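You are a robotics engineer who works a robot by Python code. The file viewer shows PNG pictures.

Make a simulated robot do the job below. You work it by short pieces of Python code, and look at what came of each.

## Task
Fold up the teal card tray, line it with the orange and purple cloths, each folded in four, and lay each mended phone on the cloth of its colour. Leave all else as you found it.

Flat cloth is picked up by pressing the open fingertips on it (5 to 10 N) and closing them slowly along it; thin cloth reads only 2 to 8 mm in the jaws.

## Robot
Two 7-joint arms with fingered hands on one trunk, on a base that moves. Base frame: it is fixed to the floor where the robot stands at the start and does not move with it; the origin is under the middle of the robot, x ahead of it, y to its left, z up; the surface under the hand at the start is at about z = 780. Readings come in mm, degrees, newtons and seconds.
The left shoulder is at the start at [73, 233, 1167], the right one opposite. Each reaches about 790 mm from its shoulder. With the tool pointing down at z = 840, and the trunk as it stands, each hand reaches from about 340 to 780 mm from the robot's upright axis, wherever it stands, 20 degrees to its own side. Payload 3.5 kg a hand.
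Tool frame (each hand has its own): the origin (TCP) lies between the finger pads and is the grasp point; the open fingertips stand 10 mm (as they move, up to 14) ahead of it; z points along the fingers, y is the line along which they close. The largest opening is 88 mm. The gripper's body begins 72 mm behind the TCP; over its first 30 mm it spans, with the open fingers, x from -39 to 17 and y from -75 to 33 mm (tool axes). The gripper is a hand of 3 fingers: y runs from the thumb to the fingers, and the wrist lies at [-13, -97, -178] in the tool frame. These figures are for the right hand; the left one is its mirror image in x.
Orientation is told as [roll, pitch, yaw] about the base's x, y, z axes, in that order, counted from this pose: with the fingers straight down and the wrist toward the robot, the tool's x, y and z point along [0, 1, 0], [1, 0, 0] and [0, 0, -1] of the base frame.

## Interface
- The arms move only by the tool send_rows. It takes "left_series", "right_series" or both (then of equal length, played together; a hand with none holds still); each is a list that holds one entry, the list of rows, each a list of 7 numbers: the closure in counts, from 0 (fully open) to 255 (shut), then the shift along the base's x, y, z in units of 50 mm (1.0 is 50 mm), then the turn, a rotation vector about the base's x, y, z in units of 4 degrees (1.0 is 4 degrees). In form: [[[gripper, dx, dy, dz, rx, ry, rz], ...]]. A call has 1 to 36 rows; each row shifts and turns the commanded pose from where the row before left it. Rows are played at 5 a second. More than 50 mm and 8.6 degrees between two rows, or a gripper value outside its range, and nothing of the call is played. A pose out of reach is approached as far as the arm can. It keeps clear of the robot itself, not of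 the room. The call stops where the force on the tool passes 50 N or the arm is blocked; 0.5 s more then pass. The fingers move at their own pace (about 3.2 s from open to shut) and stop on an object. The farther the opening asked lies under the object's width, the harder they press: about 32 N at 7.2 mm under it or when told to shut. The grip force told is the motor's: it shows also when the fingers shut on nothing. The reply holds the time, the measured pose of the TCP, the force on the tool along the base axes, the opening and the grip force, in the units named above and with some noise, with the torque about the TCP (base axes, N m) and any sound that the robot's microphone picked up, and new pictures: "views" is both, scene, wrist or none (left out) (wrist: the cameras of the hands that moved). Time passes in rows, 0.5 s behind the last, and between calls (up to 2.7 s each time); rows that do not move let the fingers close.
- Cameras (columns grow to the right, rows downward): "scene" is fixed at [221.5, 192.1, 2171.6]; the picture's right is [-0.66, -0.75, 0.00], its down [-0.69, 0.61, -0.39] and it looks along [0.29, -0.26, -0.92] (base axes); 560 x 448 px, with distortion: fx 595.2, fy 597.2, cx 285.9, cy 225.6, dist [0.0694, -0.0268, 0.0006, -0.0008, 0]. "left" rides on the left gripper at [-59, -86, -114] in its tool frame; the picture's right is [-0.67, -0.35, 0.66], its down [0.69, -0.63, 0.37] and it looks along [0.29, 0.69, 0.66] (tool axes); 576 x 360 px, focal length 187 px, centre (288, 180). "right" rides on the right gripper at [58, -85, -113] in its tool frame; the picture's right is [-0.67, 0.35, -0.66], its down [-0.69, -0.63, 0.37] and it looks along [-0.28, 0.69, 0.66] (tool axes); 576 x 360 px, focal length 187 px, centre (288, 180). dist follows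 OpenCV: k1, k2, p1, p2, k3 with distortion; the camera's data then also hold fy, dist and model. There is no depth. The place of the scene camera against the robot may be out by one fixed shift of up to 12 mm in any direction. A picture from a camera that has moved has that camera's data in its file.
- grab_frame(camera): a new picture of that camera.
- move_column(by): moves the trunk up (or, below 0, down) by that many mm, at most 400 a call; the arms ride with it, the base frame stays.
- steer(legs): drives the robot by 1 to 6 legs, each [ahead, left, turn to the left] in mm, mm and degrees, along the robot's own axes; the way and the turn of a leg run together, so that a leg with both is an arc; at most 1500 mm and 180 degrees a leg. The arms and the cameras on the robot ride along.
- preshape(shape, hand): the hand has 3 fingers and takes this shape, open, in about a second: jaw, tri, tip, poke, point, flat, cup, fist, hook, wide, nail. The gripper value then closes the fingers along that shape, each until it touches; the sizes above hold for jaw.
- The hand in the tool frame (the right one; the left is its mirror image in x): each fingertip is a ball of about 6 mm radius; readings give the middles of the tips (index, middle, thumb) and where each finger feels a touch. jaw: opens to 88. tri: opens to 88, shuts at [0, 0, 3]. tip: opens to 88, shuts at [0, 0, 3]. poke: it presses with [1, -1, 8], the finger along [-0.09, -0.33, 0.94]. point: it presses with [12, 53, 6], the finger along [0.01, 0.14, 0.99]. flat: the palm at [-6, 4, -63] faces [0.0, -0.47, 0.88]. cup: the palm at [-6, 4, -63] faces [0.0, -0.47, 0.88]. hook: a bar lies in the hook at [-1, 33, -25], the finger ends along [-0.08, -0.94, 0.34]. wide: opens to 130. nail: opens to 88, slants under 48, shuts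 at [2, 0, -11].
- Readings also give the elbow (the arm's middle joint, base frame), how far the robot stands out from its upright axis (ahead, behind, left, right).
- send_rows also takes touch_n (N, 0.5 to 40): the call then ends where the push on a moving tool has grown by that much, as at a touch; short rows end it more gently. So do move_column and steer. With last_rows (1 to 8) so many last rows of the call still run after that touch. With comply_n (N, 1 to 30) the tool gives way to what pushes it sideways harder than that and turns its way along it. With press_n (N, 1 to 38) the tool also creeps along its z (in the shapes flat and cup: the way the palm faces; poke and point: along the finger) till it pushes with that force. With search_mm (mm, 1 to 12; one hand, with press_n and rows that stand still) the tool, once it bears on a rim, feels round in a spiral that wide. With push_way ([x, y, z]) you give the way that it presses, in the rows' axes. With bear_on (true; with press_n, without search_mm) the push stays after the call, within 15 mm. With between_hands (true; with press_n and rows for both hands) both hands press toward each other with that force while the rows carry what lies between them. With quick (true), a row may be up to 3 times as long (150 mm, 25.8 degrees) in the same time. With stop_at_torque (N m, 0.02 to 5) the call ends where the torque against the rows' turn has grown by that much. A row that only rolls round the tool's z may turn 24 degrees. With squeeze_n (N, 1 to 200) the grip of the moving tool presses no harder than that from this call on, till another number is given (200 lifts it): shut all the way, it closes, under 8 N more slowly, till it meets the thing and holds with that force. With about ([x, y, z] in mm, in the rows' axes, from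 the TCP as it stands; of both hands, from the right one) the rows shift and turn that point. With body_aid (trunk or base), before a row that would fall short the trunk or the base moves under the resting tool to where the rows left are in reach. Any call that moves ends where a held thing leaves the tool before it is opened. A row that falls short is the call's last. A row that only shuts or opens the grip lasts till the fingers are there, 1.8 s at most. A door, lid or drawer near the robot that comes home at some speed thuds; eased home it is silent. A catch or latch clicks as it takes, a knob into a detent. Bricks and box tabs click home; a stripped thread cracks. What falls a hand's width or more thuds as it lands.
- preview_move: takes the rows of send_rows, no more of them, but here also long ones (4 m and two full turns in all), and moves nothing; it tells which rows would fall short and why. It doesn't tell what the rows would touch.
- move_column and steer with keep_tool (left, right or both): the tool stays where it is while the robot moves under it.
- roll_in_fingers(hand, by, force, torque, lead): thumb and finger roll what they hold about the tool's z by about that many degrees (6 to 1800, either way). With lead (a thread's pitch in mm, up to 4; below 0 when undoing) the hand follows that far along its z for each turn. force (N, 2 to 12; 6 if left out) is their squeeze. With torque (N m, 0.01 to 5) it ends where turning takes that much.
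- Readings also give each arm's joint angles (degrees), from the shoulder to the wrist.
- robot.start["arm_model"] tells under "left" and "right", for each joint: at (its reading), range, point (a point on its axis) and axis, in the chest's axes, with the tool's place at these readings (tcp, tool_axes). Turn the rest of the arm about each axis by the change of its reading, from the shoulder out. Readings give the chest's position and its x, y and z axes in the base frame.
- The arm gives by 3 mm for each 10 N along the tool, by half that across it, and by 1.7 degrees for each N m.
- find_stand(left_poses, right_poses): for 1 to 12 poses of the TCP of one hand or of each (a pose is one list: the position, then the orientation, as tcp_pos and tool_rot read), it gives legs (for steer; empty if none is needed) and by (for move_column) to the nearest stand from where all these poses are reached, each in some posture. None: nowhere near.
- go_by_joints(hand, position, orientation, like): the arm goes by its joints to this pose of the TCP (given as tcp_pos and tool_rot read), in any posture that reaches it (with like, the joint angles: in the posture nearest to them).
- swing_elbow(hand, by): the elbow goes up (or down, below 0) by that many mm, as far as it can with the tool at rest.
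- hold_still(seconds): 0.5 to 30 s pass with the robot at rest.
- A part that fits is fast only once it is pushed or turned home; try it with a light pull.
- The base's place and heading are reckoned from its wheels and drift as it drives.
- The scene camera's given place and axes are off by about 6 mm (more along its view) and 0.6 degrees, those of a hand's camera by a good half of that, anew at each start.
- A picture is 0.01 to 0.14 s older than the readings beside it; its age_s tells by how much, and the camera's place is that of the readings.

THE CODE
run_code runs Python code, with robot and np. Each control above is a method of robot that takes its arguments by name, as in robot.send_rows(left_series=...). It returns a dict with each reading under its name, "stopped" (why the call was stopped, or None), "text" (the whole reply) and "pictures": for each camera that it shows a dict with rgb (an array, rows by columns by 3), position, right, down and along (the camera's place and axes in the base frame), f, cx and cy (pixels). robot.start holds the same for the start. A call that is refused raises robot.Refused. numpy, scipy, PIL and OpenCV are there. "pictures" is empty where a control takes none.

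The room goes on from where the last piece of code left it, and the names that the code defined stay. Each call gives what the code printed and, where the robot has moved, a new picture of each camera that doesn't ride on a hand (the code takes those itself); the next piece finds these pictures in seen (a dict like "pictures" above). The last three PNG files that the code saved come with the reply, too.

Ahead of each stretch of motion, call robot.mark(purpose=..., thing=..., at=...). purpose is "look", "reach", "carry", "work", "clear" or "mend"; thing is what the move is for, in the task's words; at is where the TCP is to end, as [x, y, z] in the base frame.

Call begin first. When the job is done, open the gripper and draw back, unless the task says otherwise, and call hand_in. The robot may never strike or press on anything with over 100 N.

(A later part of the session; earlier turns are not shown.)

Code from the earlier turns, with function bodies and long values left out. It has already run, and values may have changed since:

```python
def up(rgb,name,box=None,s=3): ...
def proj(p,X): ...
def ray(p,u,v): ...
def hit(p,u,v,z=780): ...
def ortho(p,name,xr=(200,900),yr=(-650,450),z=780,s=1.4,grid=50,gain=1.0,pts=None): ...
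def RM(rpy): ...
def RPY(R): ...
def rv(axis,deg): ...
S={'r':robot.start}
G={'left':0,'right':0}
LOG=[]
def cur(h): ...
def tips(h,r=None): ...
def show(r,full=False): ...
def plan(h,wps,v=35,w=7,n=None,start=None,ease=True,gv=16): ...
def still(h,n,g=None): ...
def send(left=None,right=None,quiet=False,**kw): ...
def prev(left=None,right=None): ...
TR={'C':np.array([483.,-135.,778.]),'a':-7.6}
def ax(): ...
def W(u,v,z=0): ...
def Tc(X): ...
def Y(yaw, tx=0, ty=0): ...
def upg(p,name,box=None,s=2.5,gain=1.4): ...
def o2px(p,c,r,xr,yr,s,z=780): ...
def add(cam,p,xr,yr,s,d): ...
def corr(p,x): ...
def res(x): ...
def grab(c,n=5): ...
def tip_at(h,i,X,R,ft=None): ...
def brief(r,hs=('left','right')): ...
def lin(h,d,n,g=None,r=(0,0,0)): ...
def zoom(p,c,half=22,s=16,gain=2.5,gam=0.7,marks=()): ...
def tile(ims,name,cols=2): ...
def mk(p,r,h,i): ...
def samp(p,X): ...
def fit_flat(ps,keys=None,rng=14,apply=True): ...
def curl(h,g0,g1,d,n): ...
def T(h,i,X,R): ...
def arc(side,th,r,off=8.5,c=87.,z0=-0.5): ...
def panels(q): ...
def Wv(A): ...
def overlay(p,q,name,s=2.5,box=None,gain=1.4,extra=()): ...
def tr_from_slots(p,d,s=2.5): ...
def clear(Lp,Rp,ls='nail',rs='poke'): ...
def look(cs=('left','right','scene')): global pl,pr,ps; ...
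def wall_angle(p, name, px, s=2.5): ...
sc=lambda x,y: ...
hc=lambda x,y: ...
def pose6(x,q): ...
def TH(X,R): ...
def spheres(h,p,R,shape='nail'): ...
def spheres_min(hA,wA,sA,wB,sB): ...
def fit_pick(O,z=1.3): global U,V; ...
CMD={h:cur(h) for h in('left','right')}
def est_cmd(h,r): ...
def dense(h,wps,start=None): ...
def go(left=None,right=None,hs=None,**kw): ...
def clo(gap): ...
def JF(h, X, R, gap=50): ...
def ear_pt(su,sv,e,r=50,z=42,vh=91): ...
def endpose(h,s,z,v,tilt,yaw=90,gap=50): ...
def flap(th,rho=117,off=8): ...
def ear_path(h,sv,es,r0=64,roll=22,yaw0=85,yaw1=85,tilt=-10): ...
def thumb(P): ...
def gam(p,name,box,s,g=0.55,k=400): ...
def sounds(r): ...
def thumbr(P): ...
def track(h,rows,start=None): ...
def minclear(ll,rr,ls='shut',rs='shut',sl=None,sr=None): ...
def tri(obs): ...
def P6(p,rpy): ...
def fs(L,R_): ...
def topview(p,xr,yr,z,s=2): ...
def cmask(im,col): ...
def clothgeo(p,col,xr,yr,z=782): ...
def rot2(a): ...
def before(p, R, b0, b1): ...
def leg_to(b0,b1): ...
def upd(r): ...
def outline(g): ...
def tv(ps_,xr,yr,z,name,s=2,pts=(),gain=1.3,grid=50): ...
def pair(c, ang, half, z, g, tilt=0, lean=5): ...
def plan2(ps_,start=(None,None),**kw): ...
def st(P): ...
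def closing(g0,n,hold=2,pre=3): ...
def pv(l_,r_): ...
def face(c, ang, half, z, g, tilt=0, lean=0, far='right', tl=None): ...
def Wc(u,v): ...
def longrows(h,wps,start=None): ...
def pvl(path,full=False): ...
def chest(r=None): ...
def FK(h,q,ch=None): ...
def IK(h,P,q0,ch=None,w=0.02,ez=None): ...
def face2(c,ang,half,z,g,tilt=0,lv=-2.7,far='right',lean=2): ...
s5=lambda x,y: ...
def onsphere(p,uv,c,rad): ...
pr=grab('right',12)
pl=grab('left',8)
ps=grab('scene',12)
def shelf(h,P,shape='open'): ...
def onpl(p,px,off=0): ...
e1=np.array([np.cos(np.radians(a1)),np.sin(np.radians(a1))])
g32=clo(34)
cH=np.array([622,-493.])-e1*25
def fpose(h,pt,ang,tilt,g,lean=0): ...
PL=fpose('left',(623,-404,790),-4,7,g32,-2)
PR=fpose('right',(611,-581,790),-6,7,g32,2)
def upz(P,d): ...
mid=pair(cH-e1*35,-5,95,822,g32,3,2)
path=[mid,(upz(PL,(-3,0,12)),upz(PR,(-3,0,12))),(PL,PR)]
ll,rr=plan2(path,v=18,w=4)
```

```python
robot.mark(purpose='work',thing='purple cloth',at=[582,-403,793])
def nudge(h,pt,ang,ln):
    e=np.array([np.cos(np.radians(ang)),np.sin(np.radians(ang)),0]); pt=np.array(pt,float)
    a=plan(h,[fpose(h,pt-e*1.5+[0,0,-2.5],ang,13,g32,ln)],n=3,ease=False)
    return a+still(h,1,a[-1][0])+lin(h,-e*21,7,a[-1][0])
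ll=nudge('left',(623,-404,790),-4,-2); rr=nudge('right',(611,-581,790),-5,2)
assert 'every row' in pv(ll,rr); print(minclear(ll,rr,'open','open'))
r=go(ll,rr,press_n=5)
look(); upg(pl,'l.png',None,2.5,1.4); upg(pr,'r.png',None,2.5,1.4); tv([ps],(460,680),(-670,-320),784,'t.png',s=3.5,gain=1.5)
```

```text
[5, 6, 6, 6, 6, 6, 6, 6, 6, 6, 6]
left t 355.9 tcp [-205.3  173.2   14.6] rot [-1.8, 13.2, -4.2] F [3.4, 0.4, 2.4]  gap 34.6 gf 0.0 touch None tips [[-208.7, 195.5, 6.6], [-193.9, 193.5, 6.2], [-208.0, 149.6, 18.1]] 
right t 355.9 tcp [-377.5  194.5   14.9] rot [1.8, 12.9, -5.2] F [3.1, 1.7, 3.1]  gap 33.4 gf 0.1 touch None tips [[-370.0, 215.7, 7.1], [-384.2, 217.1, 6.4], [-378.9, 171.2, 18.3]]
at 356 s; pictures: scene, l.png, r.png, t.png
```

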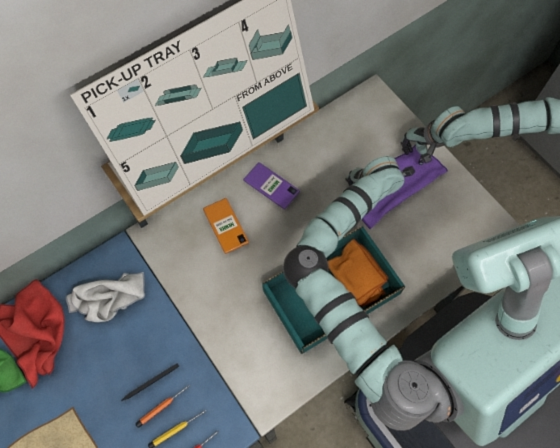

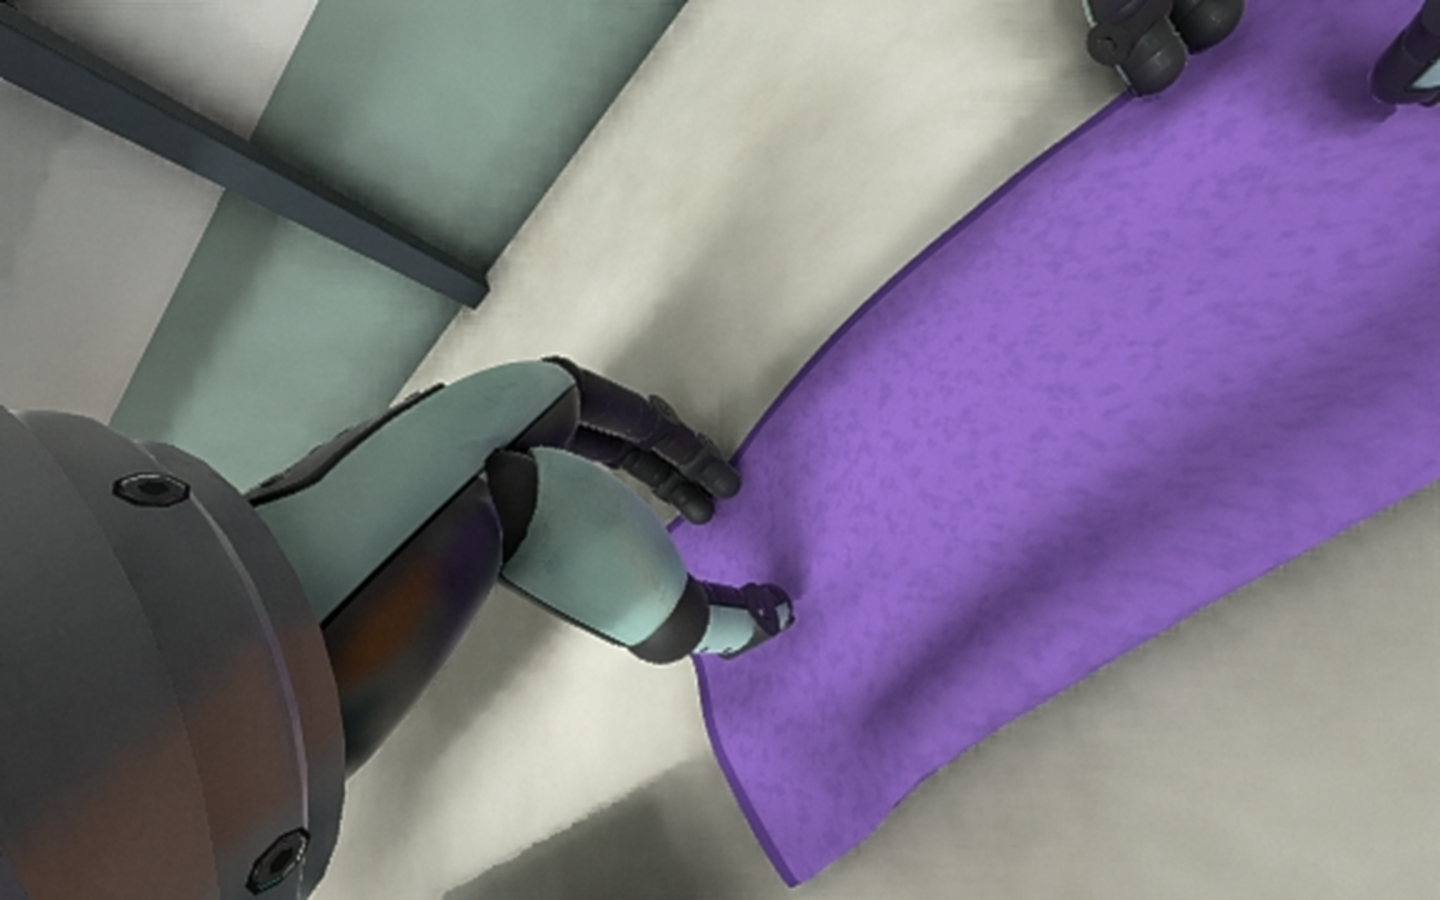

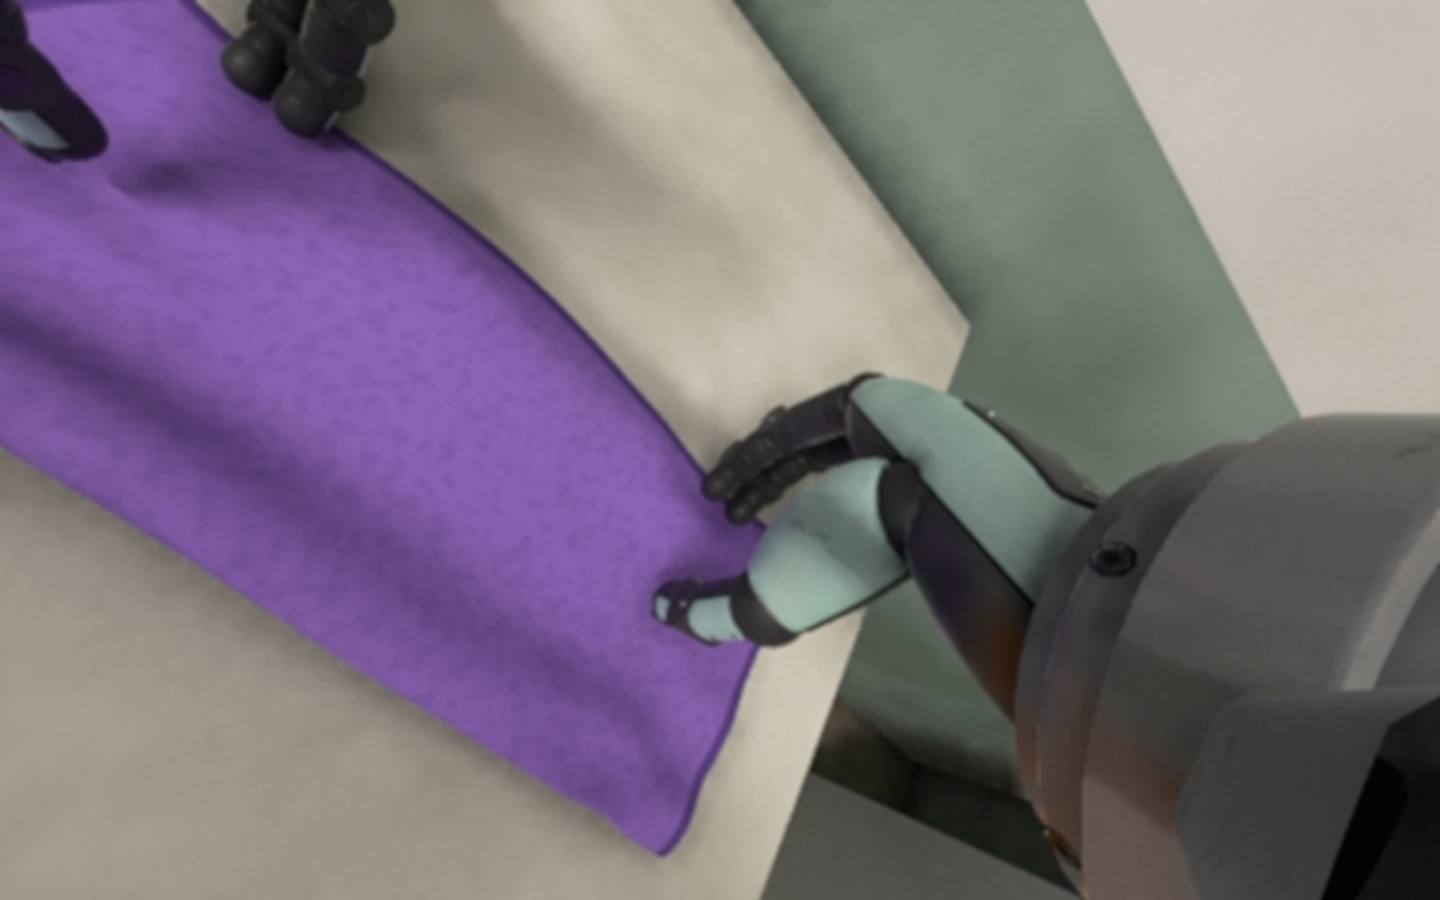

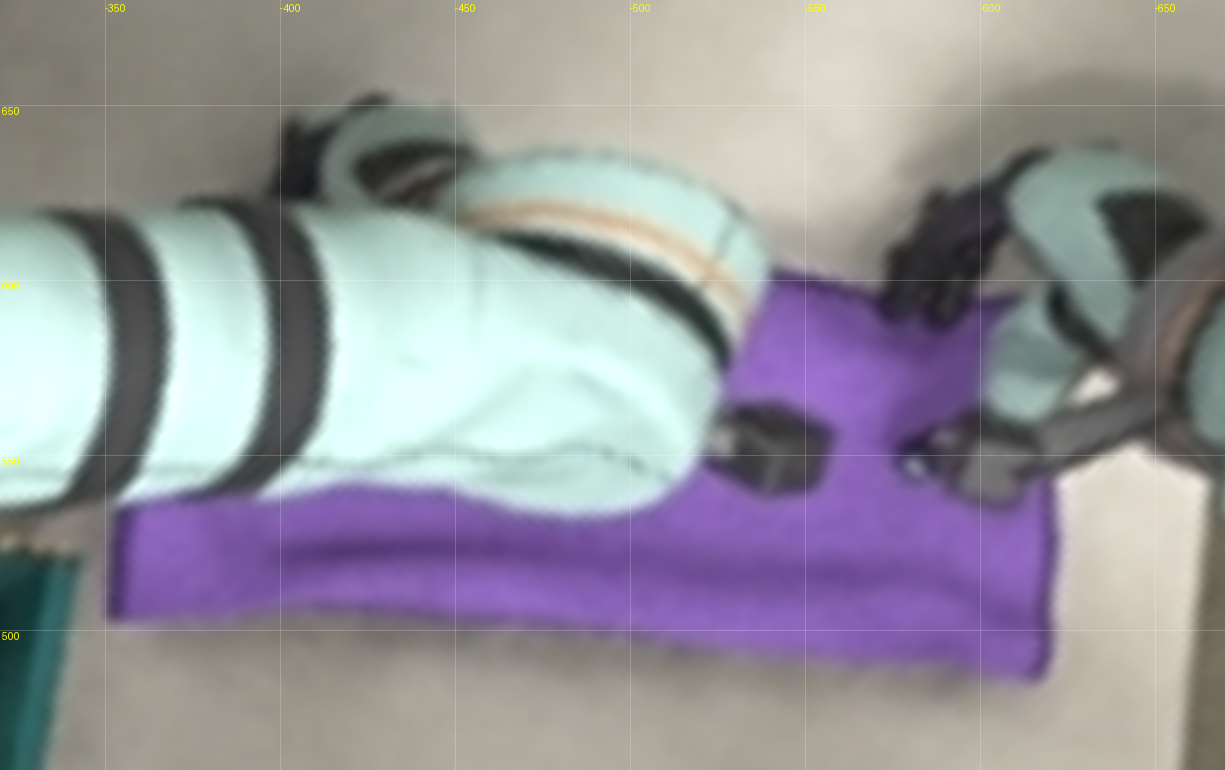

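```python
print('L',[hit(pl,*hc(*q),z).round().tolist() for q,z in [((793,885),785),((703,715),790),((668,527),783),((870,300),783),((1130,650),788)]])
print('R',[hit(pr,*hc(*q),z).round().tolist() for q,z in [((665,855),785),((735,715),790),((560,305),783),((180,552),788)]])
aS=-7.3; cS=np.array([552,-487.]); g45=clo(46)
FH=face2(cS,aS,31,832,g45); F0=face2(cS,aS,31,799,g45)
L0,R0_=CMD['left'],CMD['right']
def mixp(h,pos,yaw,g,tilt=0,lean=0): return (np.array(pos,float),RM([0,0,yaw])@rv([1,0,0],tilt)@rv([0,1,0],lean),g)
path=[(upz((*L0,g32),(0,1,14)),upz((*R0_,g32),(0,-1,14))),
      (mixp('left',(565,-402,832),-22,clo(38),4),mixp('right',(572,-580,832),15,clo(38),4)),
      (mixp('left',(535,-425,842),-65,clo(43),0),mixp('right',(580,-555,842),55,clo(43),0)),
      FH]
ll,rr=plan2(path,v=30,w=7)
print(len(ll),pv(ll,rr),minclear(ll,rr,'open','open'))
print(pvl(path+[F0]))
```

```text
L [[501.0, -352.0, 785.0], [548.0, -356.0, 790.0], [610.0, -377.0, 783.0], [611.0, -487.0, 783.0], [500.0, -457.0, 788.0]]
R [[485.0, -613.0, 785.0], [526.0, -615.0, 790.0], [611.0, -489.0, 783.0], [499.0, -470.0, 788.0]]
17 every row is in reach [8, 16, 33, 52, 72, 95, 88, 75, 62, 50, 42, 36, 32, 28, 14, 12, 11]
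every row is in reach
at 356 s; pictures: scene
```

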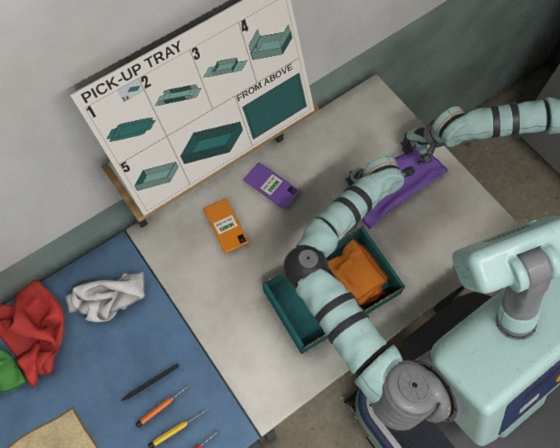

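```python
for l in LOG[-32:]:
    print(l['t'],l['stopped'])
    for h in('left','right'):
        if h+'_tcp_pos' in l:
            p=np.array(l[h+'_tcp_pos']); R=RM(l[h+'_tool_rot']); t=p+np.array(l[h+'_fingertips'])@R.T
            if p[2]<800: print('   ',h,p.round(),l[h+'_tool_rot'],'gap',l[h+'_finger_gap'],'F',l[h+'_force'],'T',l[h+'_wrist_torque'],l.get(h+'_touch'),'z',t[:,2].round(1),'ty',np.array(l[h+'_fingertips'])[:,1])
```

```text
225.4 None
    left [351. -56. 793.] [-14.6, -2.8, -107.2] gap 0.0 F [3.1, 2.1, 18.2] T [0.1, -0.19, -0.07] [None, [10.4, -2.5, 5.6], [2.1, -3.9, 6.7]] z [791.8 789.3 789.3] ty [ 0.7  0.4 -3.9]
230.7 None
    left [351. -56. 793.] [-14.5, -2.9, -107.2] gap 0.0 F [4.4, 1.4, 17.2] T [0.12, -0.23, -0.07] [None, [10.3, -3.6, 6.0], [3.4, -3.5, 6.2]] z [791.8 789.3 789.3] ty [ 0.7  0.4 -3.9]
232.8 None
    left [350. -56. 792.] [-14.7, -2.8, -107.2] gap 0.0 F [-1.1, 2.5, 17.8] T [0.13, -0.19, -0.06] [None, [10.0, -2.8, 4.7], None] z [790.7 789.5 789.7] ty [ 3.  -1.4 -3.3]
235.3 None
237.3 None
239.1 None
243.8 None
249.0 None
255.2 None
    left [ 420. -454.  791.] [-5.0, -2.7, -6.8] gap 42.4 F [-0.4, 1.2, 0.5] T [-0.16, -0.04, 0.06] None z [788.9 788.  788.4] ty [ 27.   28.  -27.8]
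    right [ 399. -621.  792.] [5.0, -2.6, -6.8] gap 43.0 F [0.6, -1.4, 2.1] T [0.25, 0.22, 0.11] None z [789.2 789.2 788.6] ty [ 26.8  28.9 -27.5]
266.5 None
    left [ 420. -454.  789.] [-5.0, -2.8, -6.8] gap 3.1 F [1.9, -1.8, 5.9] T [-0.11, 0.23, -0.03] None z [786.5 786.7 789.3] ty [ 5.3  5.1 -2.2]
    right [ 400. -620.  789.] [5.0, -2.8, -6.8] gap 3.3 F [0.6, 2.2, 8.2] T [-0.11, 0.03, -0.12] None z [786.9 787.  789.3] ty [ 3.1  5.6 -0.5]
269.6 None
275.1 None
    left [ 558. -454.  795.] [-5.1, 22.4, -8.0] gap 1.3 F [-2.4, -2.0, 0.9] T [-0.14, -0.39, 0.1] None z [790.7 790.3 795.1] ty [ 4.5  5.3 -1.8]
    right [ 534. -622.  797.] [4.6, 22.1, -8.0] gap 0.0 F [1.7, 2.8, -0.6] T [0.0, 0.1, -0.19] None z [794.8 791.2 796.9] ty [2.3 6.2 0.4]
279.6 None
285.9 None
    left [ 560. -446.  794.] [-5.0, 22.2, -8.2] gap 1.3 F [0.4, -1.2, 2.0] T [-0.24, 0.04, 0.05] None z [790.4 790.1 794.8] ty [ 4.5  5.3 -1.8]
    right [ 536. -613.  796.] [4.9, 22.0, -8.0] gap 0.0 F [1.1, 3.4, 1.3] T [-0.28, 0.08, 0.07] None z [794.5 790.8 796.6] ty [2.3 6.2 0.4]
291.3 None
296.8 None
    left [ 460. -509.  792.] [1.8, -2.7, -99.5] gap 44.2 F [0.9, 0.2, 3.3] T [0.15, 0.11, 0.03] None z [788.8 789.5 788.3] ty [ 28.   28.6 -28.7]
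    right [ 537. -523.  794.] [1.8, -2.5, 80.4] gap 44.5 F [0.3, 0.5, 0.5] T [-0.06, -0.07, 0.09] None z [792.1 789.5 790.8] ty [ 29.   28.4 -29.3]
302.2 None
    left [ 459. -510.  790.] [1.9, -2.9, -99.6] gap 7.6 F [-0.7, 0.8, 7.3] T [-0.01, 0.05, -0.03] None z [788.4 788.5 789.8] ty [ 9.2  9.6 -2.5]
    right [ 537. -522.  790.] [1.8, -3.1, 80.2] gap 7.2 F [3.1, 2.3, 8.3] T [-0.18, 0.11, 0.09] None z [787.3 789.  789.7] ty [ 8.5  7.  -4.2]
306.7 None
311.7 None
316.3 None
320.8 None
322.1 None
    left [ 720. -360.  791.] [-1.8, -2.5, -7.1] gap 40.4 F [-0.5, 0.8, 1.8] T [-0.06, -0.01, 0.16] None z [788.5 787.7 788. ] ty [ 26.1  26.7 -27.6]
    right [ 692. -584.  791.] [1.8, -2.2, -6.9] gap 40.6 F [1.9, 0.7, 0.7] T [-0.09, 0.26, 0.02] None z [790.  789.1 788.4] ty [ 25.5  26.3 -27.3]
324.6 stopped in row 5 (left hand): the held thing left the tool; the commanded pose is now the measured one
    left [ 721. -361.  790.] [-1.9, -2.5, -7.1] gap 34.0 F [3.0, 2.2, 8.6] T [-0.21, 0.24, -0.07] None z [786.4 786.  786.4] ty [ 27.2  23.9 -21.6]
    right [ 692. -583.  790.] [1.9, -2.6, -6.9] gap 16.6 F [1.6, 1.5, 2.6] T [-0.26, -0.05, -0.06] None z [788.5 787.3 788.6] ty [ 12.2  13.  -11.1]
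328.1 None
333.2 None
    left [ 699. -410.  793.] [-2.2, -2.7, -14.2] gap 36.4 F [1.0, 1.1, 1.2] T [-0.11, 0.17, -0.06] None z [790.8 790.8 788.3] ty [ 25.1  24.7 -26.3]
338.8 None
    left [ 699. -411.  788.] [-2.4, -2.9, -14.2] gap 5.4 F [2.1, 3.8, 8.4] T [-0.42, 0.18, -0.22] None z [785.9 787.  788. ] ty [ 9.1  5.4 -1. ]
342.8 None
346.9 None
349.1 None
    left [ 527. -373.  795.] [-1.8, -9.7, -4.6] gap 4.0 F [2.4, 1.4, 1.7] T [-0.04, 0.43, 0.02] None z [793.7 794.9 795.5] ty [8.3 5.  0.2]
    right [ 509. -594.  795.] [2.1, -9.8, -4.4] gap 0.8 F [1.8, 0.0, 2.3] T [0.11, 0.19, 0.05] None z [794.2 793.7 797.4] ty [0.5 5.7 3. ]
351.4 None
353.3 None
    left [ 601. -404.  794.] [-1.8, 7.5, -4.2] gap 33.8 F [3.0, 1.8, 3.0] T [-0.2, 0.51, -0.07] None z [788.6 788.8 795.5] ty [ 23.   22.7 -24. ]
    right [ 589. -578.  794.] [2.0, 7.1, -6.0] gap 31.6 F [0.3, 1.1, 0.5] T [-0.01, -0.05, 0.02] None z [788.  788.2 794.5] ty [ 23.4  23.2 -22.2]
355.9 None
    left [ 579. -402.  796.] [-1.8, 13.2, -4.2] gap 34.6 F [3.4, 0.4, 2.4] T [0.09, 0.23, 0.0] None z [787.6 787.2 799.1] ty [ 23.   22.8 -24. ]
    right [ 568. -575.  796.] [1.8, 12.9, -5.2] gap 33.4 F [3.1, 1.7, 3.1] T [-0.17, 0.07, -0.13] None z [788.1 787.4 799.3] ty [ 23.   23.2 -23.5]
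at 356 s; pictures: none, as the robot has not moved
```

```python
aS=-3.5; cS=np.array([552,-488.5])
FH=face2(cS,aS,32,828,g45,lv=-2.0)
path=path[:3]+[FH]
ll,rr=plan2(path,v=30,w=7)
print(len(ll),minclear(ll,rr,'open','open')); assert 'every row' in pv(ll,rr)
robot.mark(purpose='reach',thing='purple cloth',at=[float(x) for x in FH[0][0]])
r=go(ll,rr)
look(); upg(pl,'l.png',None,2.5,1.4); upg(pr,'r.png',None,2.5,1.4); tv([pl,pr],(460,660),(-660,-320),786,'t.png',s=2.2,gain=1.5)
```

```text
16 [8, 18, 36, 56, 79, 96, 81, 66, 52, 41, 33, 30, 24, 14, 13, 13]
left t 359.5 tcp [-299.1  131.1   47.3] rot [1.7, -2.0, -93.4] F [-0.6, 3.0, 0.1]  gap 44.9 gf 0.0 touch None tips [[-329.2, 129.4, 44.5], [-325.8, 143.5, 45.3], [-270.9, 127.1, 44.3]] 
right t 359.5 tcp [-291.7  193.7   47. ] rot [2.1, -1.8, 86.8] F [1.3, -0.9, -0.1]  gap 44.9 gf 0.1 touch None tips [[-263.6, 185.3, 45.1], [-261.8, 198.4, 43.7], [-320.6, 196.5, 43.0]]
at 360 s; pictures: scene, l.png, r.png, t.png
```

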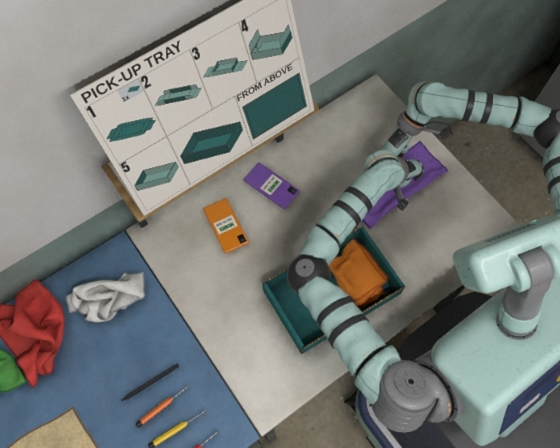

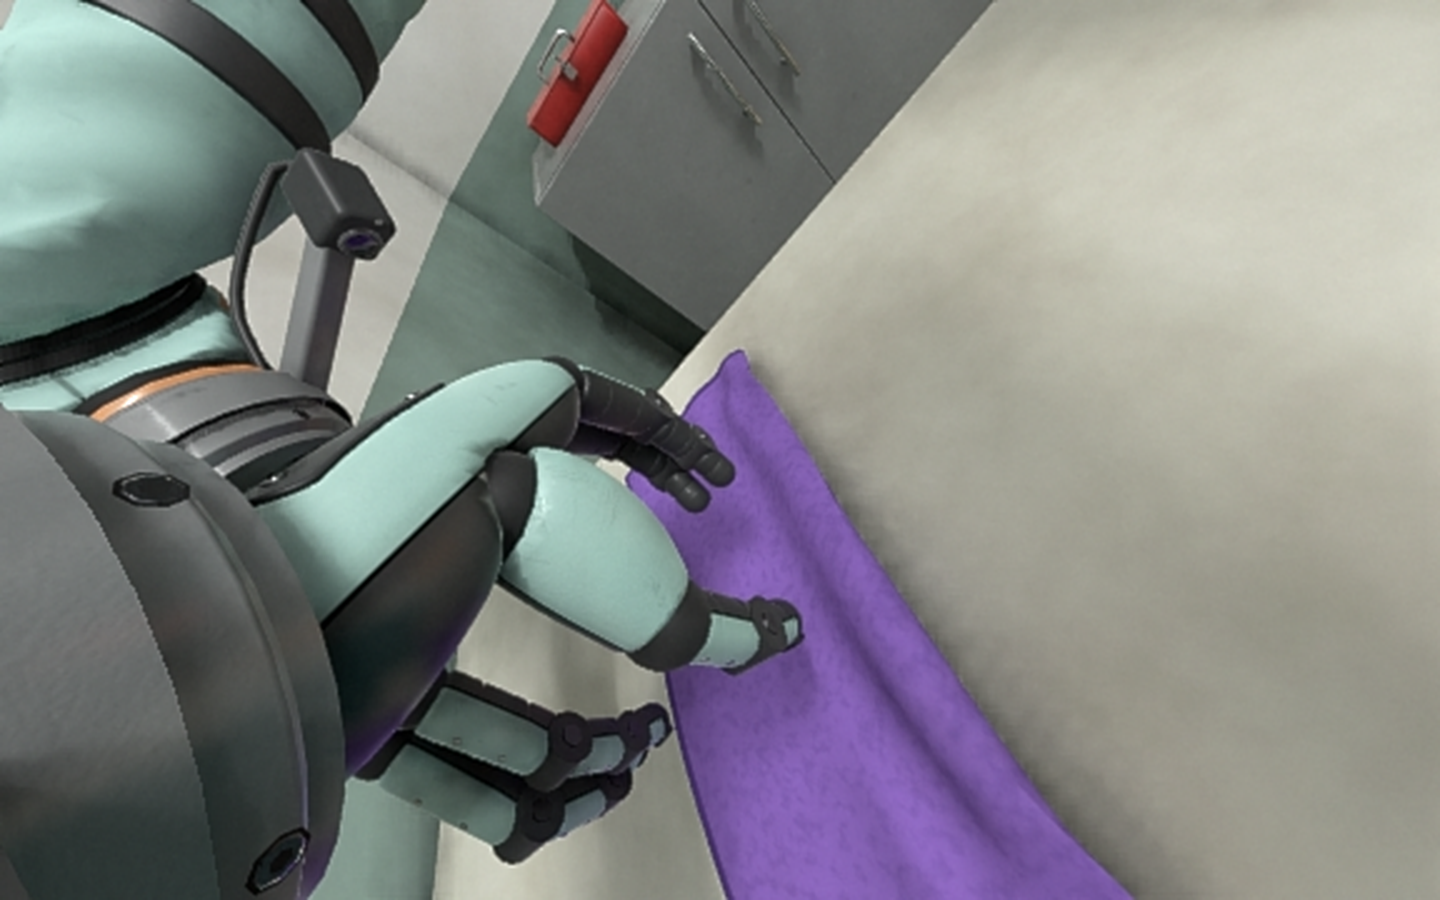

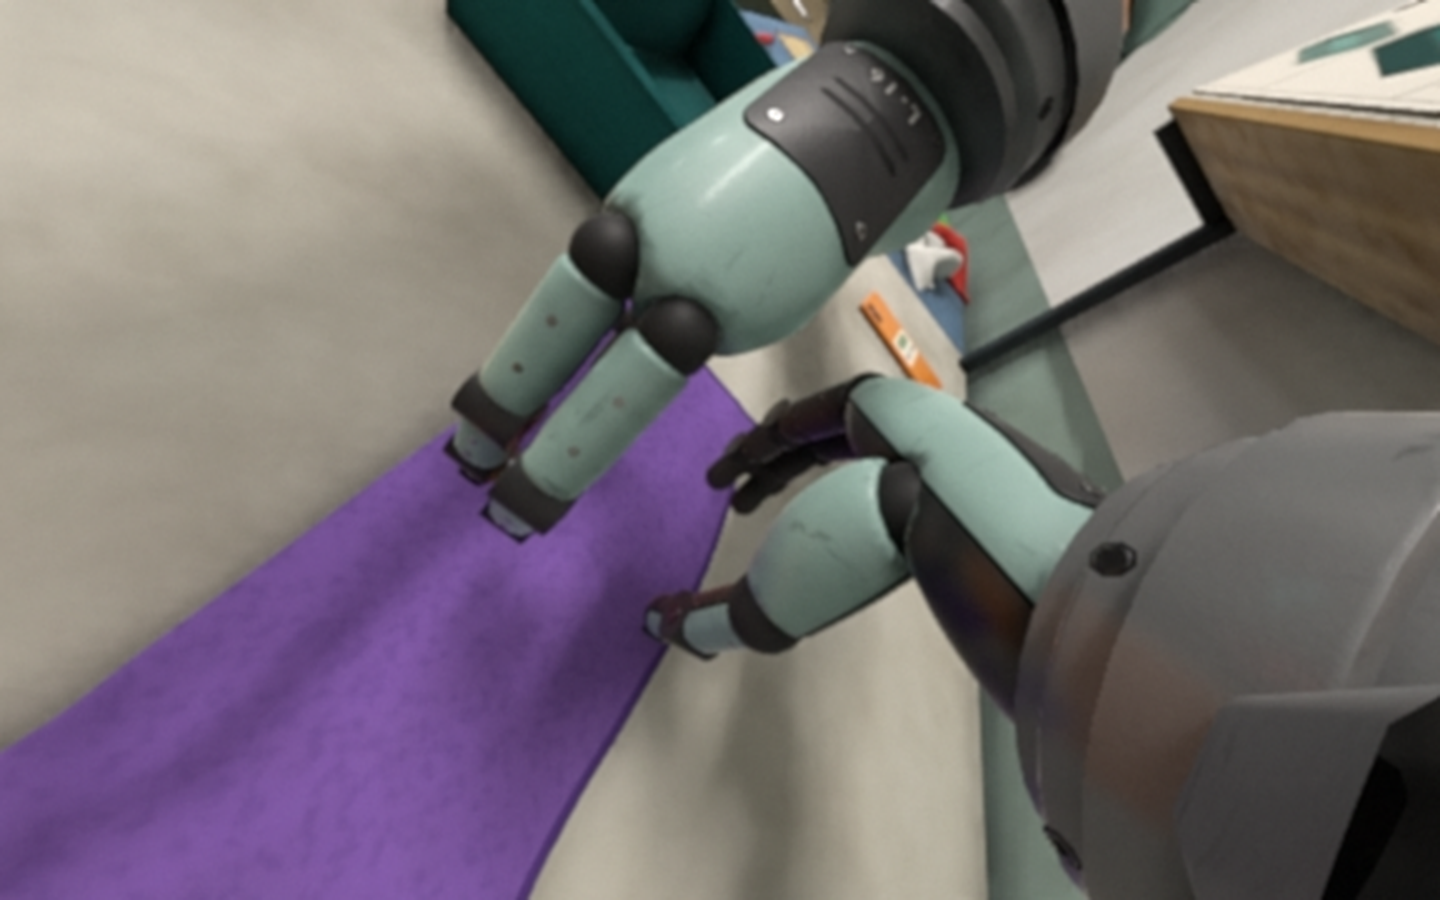

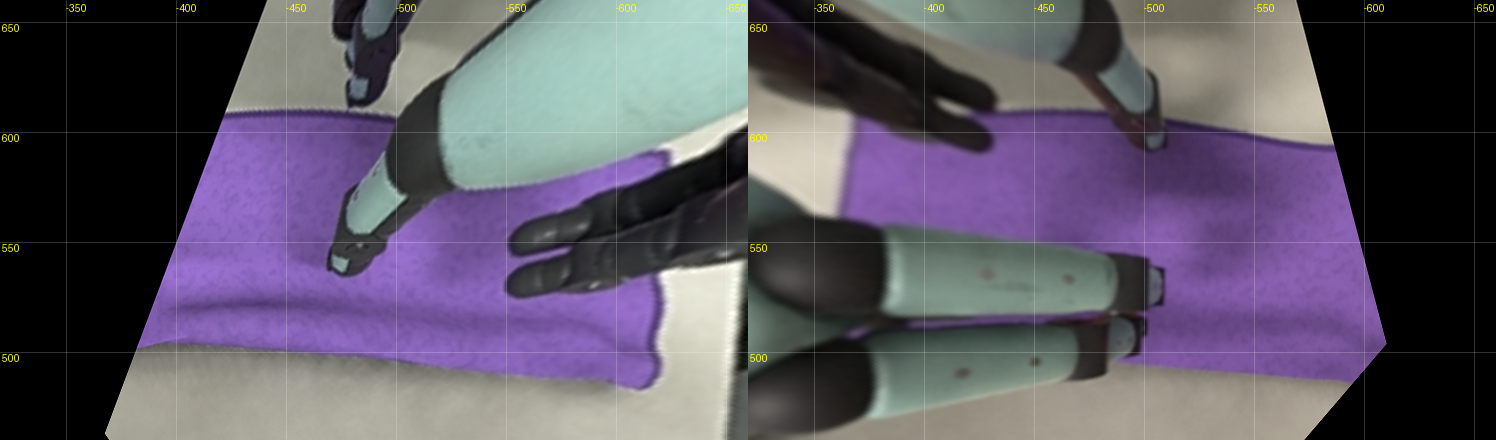

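```python
psx=grab('scene',14)
tv([psx],(470,630),(-650,-560),783,'c.png',s=6,gain=1.7,grid=10)
plx=grab('left',10); prx=grab('right',10)
upg(plx,'a.png',(230,120,330,220),9,1.6)
upg(prx,'b.png',(230,100,330,200),9,1.8)
```

```text
at 360 s; pictures: c.png, a.png, b.png
```

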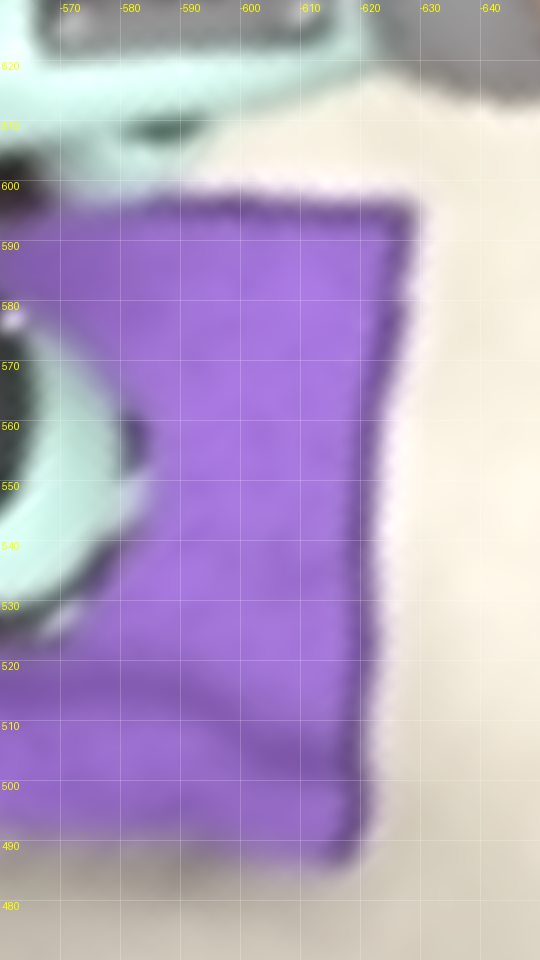

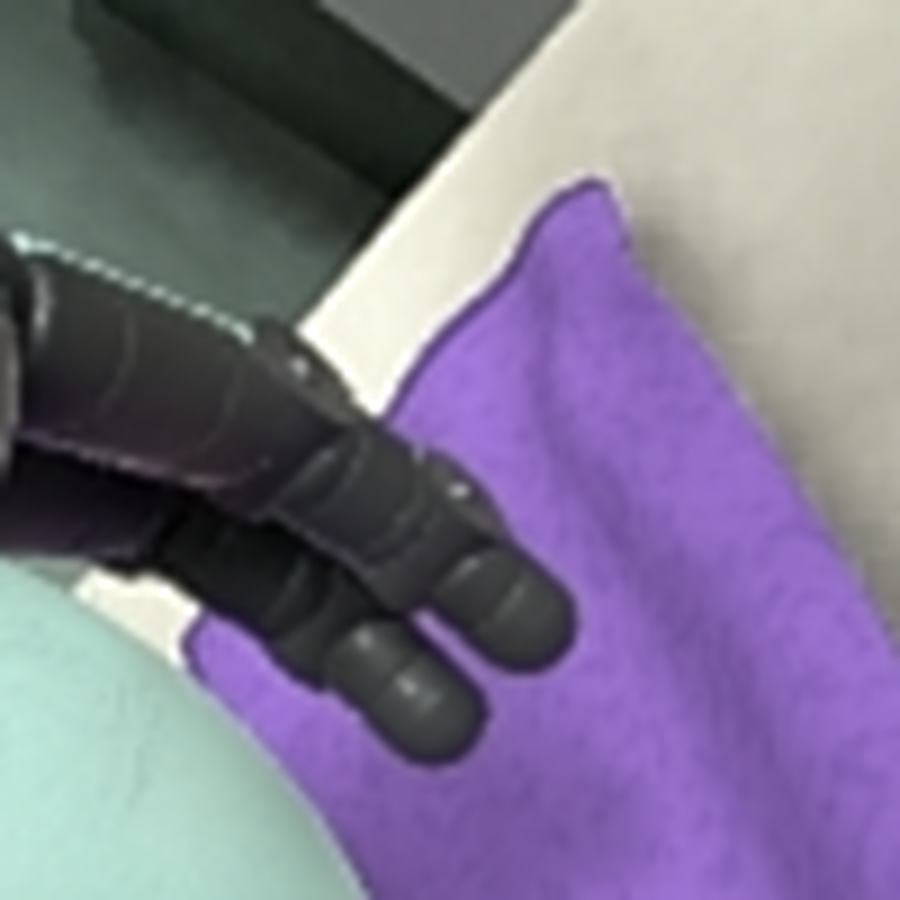

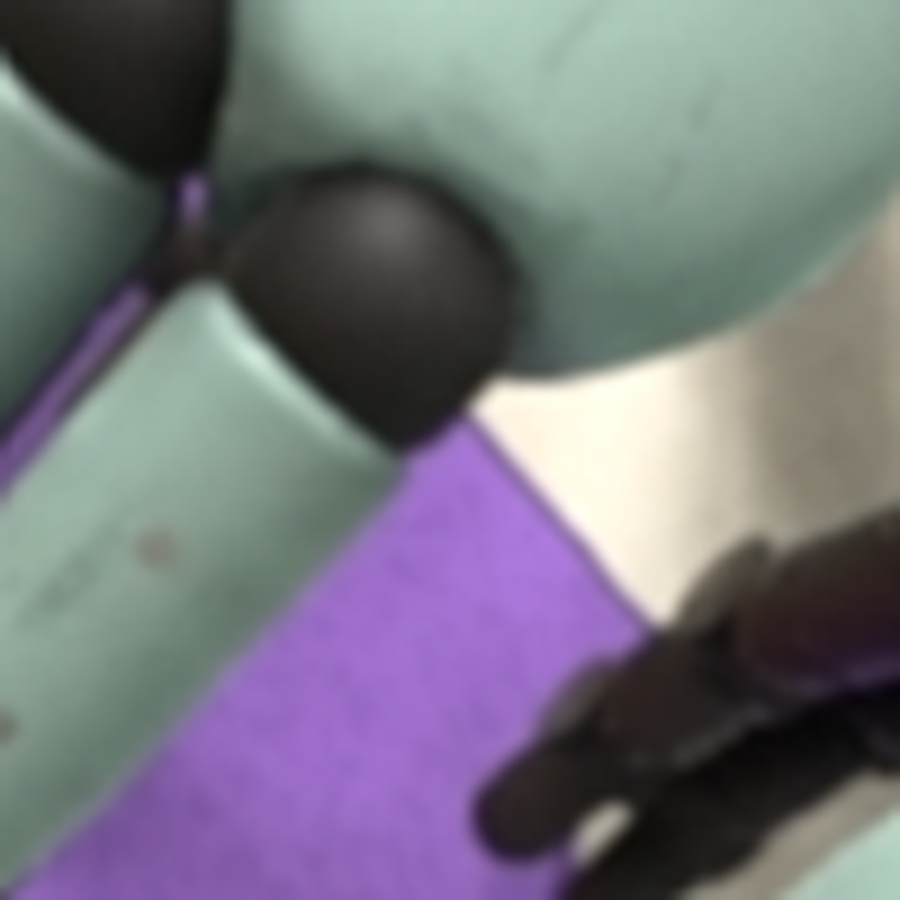

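```python
cS=np.array([548.5,-488.5])
F0=face2(cS,aS,31,792.5,g45,lv=-1.6)
ll,rr=plan2([F0],v=12,w=4)
assert 'every row' in pv(ll,rr); print(len(ll),minclear(ll,rr,'open','open'))
robot.mark(purpose='reach',thing='purple cloth',at=[float(x) for x in F0[0][0]])
r=go(ll,rr)
robot.mark(purpose='work',thing='purple cloth',at=[float(x) for x in F0[0][0]])
cl=closing(G['left'],12,2,3)
r=go(cl,cl,press_n=8,squeeze_n=20); print(r['stopped'])
look(); upg(pl,'l.png',None,2.5,1.4); upg(pr,'r.png',None,2.5,1.4); tv([ps],(460,680),(-670,-320),784,'t.png',s=3,gain=1.5)
```

```text
5 [13, 13, 12, 12, 11]
left t 360.9 tcp [-299.3  128.6   11.9] rot [1.9, -1.6, -93.3] F [0.4, 1.1, 0.7]  gap 44.9 gf 0.1 touch None tips [[-329.5, 127.0, 8.8], [-326.0, 141.1, 9.8], [-271.2, 124.6, 9.1]] 
right t 360.9 tcp [-292.2  189.8   11.6] rot [2.1, -1.8, 86.6] F [1.1, 0.9, 0.8]  gap 45.0 gf 0.0 touch None tips [[-264.1, 181.5, 9.7], [-262.3, 194.6, 8.3], [-321.2, 192.5, 7.6]] 
left t 368.6 tcp [-300.3  128.     8.7] rot [2.0, -1.8, -93.4] F [0.0, 2.0, 7.5] [1.45, 0.78, 7.35] gap 6.1 gf 19.8 touch None tips [[-308.3, 126.9, 5.8], [-307.3, 138.1, 6.0], [-295.0, 128.6, 7.6]] 
right t 368.6 tcp [-291.7  189.5    9.1] rot [1.9, -1.8, 86.6] F [3.1, 0.4, 8.3] [1.69, 1.18, 7.43] gap 6.1 gf 19.8 touch None tips [[-283.1, 182.5, 7.3], [-285.0, 197.4, 7.0], [-295.4, 188.0, 8.1]] 
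None
at 369 s; pictures: scene, l.png, r.png, t.png
```

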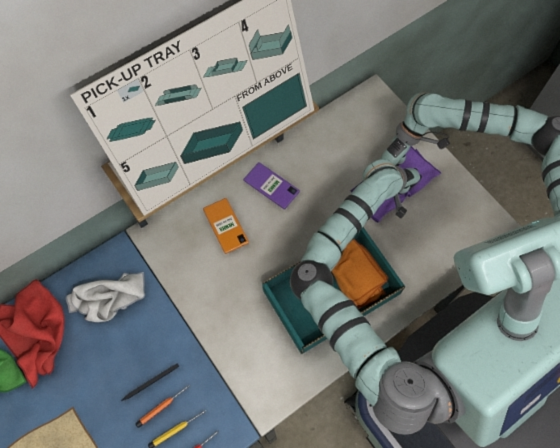

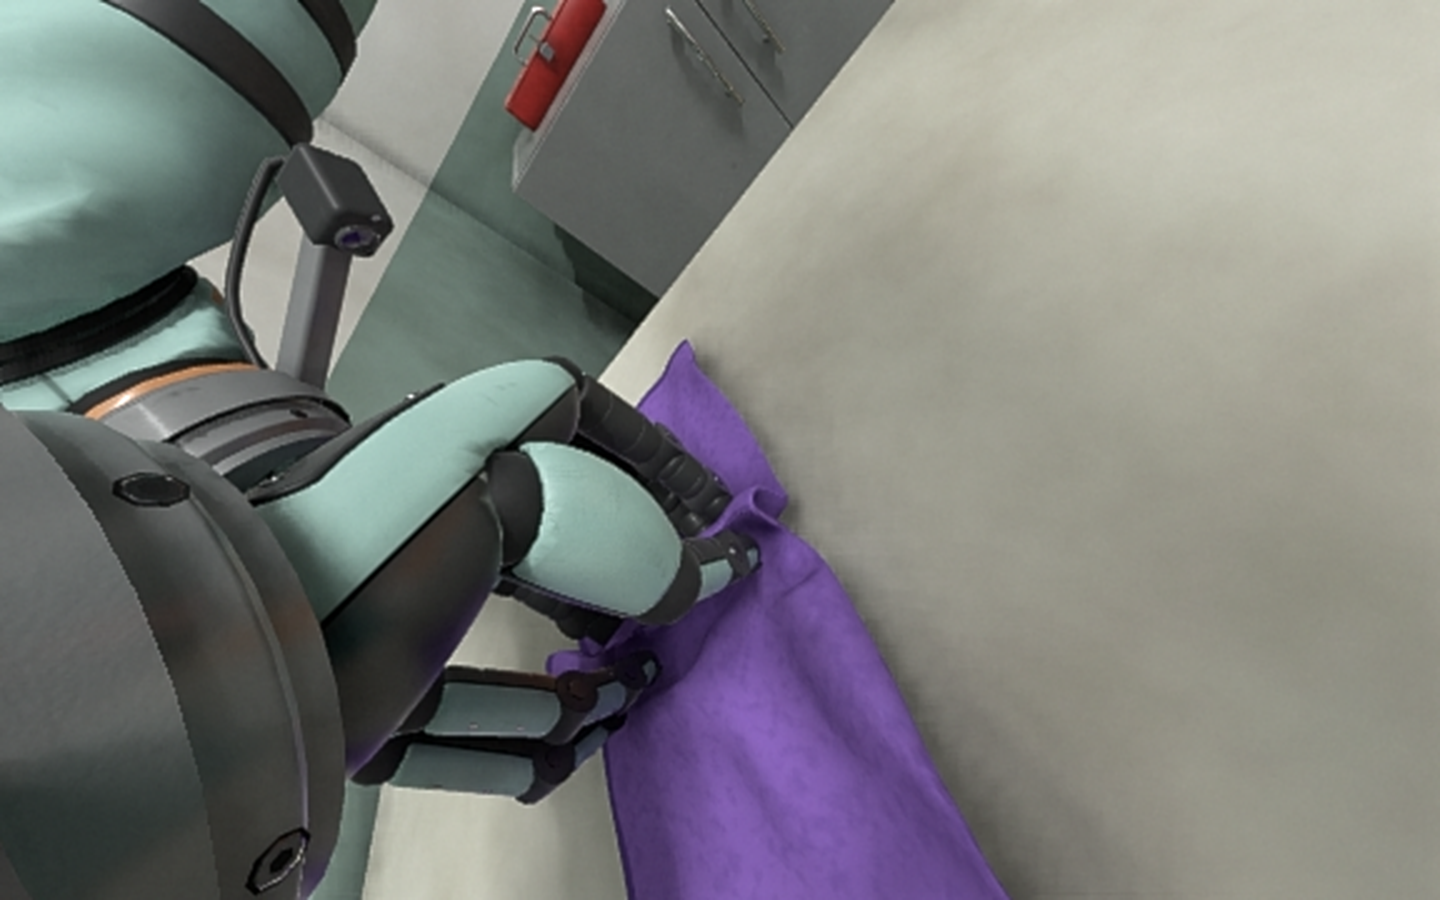

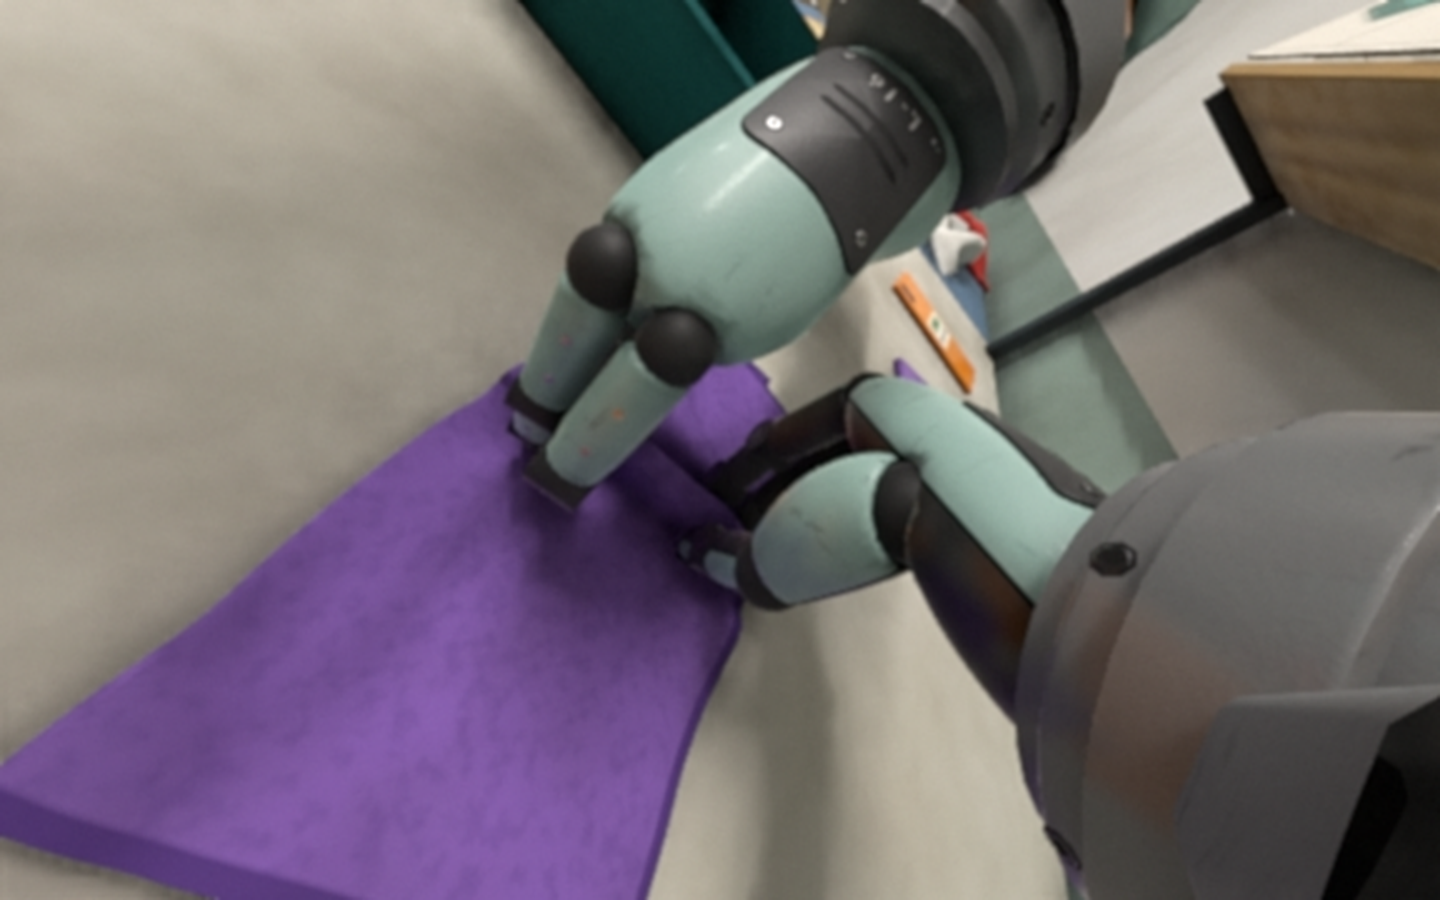

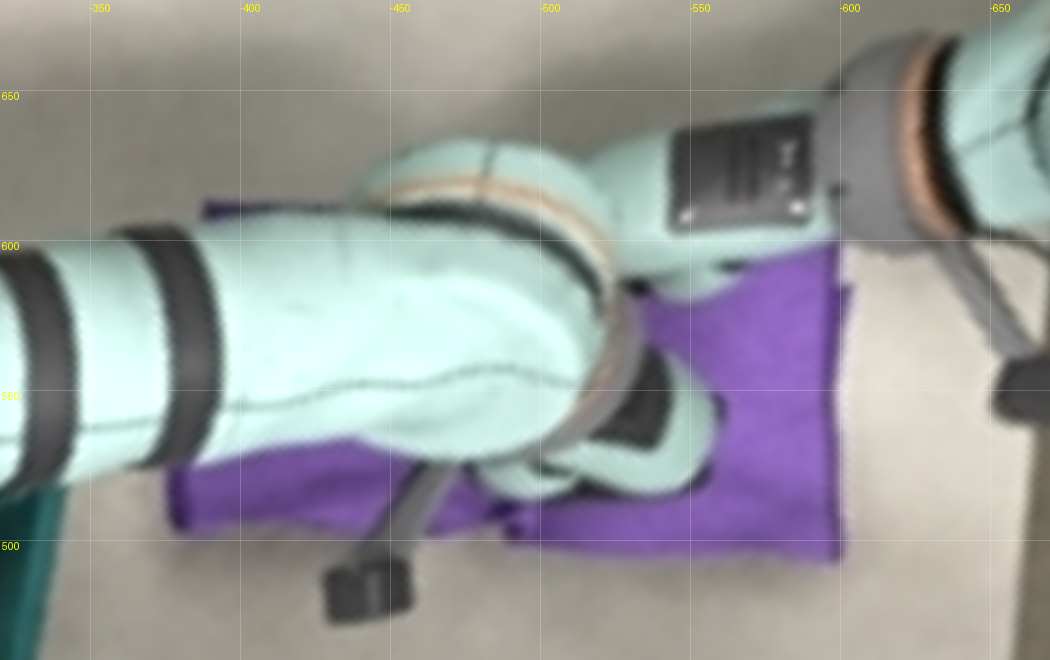

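```python
print(CMD['left'][0],CMD['right'][0],S['r']['trunk travel left (down, up)'],S['r']['stands out'])
b0=np.array(S['r']['robot x, y, heading'],float)
aT=TR['a']
def lay(u,z,t,v=0,g=255): return face2(Wc(u,v),aT,31,781+z,g,tilt=t,lv=-1.6)
LP=[lay(120,192,0),lay(215,165,0),lay(200,135,-1),lay(140,122,-3),lay(85,100,-6),lay(40,62,-10),lay(18,35,-14),lay(10,22,-16)]
UP=face2(cS,aS,31,972,255,lv=-1.6)
print('lift',pvl([UP]))
for b1 in [(50,-90,-8),(55,-50,-8),(50,-120,-5),(55,-70,-12)]:
    b1=np.array(b1,float)
    pth=[UP]+[tuple((*before(p,R,b0,b1),g) for p,R,g in P) for P in LP]
    print(b1,pvl(pth))
```

```text
[ 517.2 -487.3  787.4] [ 578.7 -490.   787.6] [-121.0, 333.0] [640.0, 260.0, 300.0, 490.0]
lift every row is in reach
[ 50. -90.  -8.] every row is in reach
[ 55. -50.  -8.] every row is in reach
[  50. -120.   -5.] every row is in reach
[ 55. -70. -12.] every row is in reach
at 369 s; pictures: scene
```

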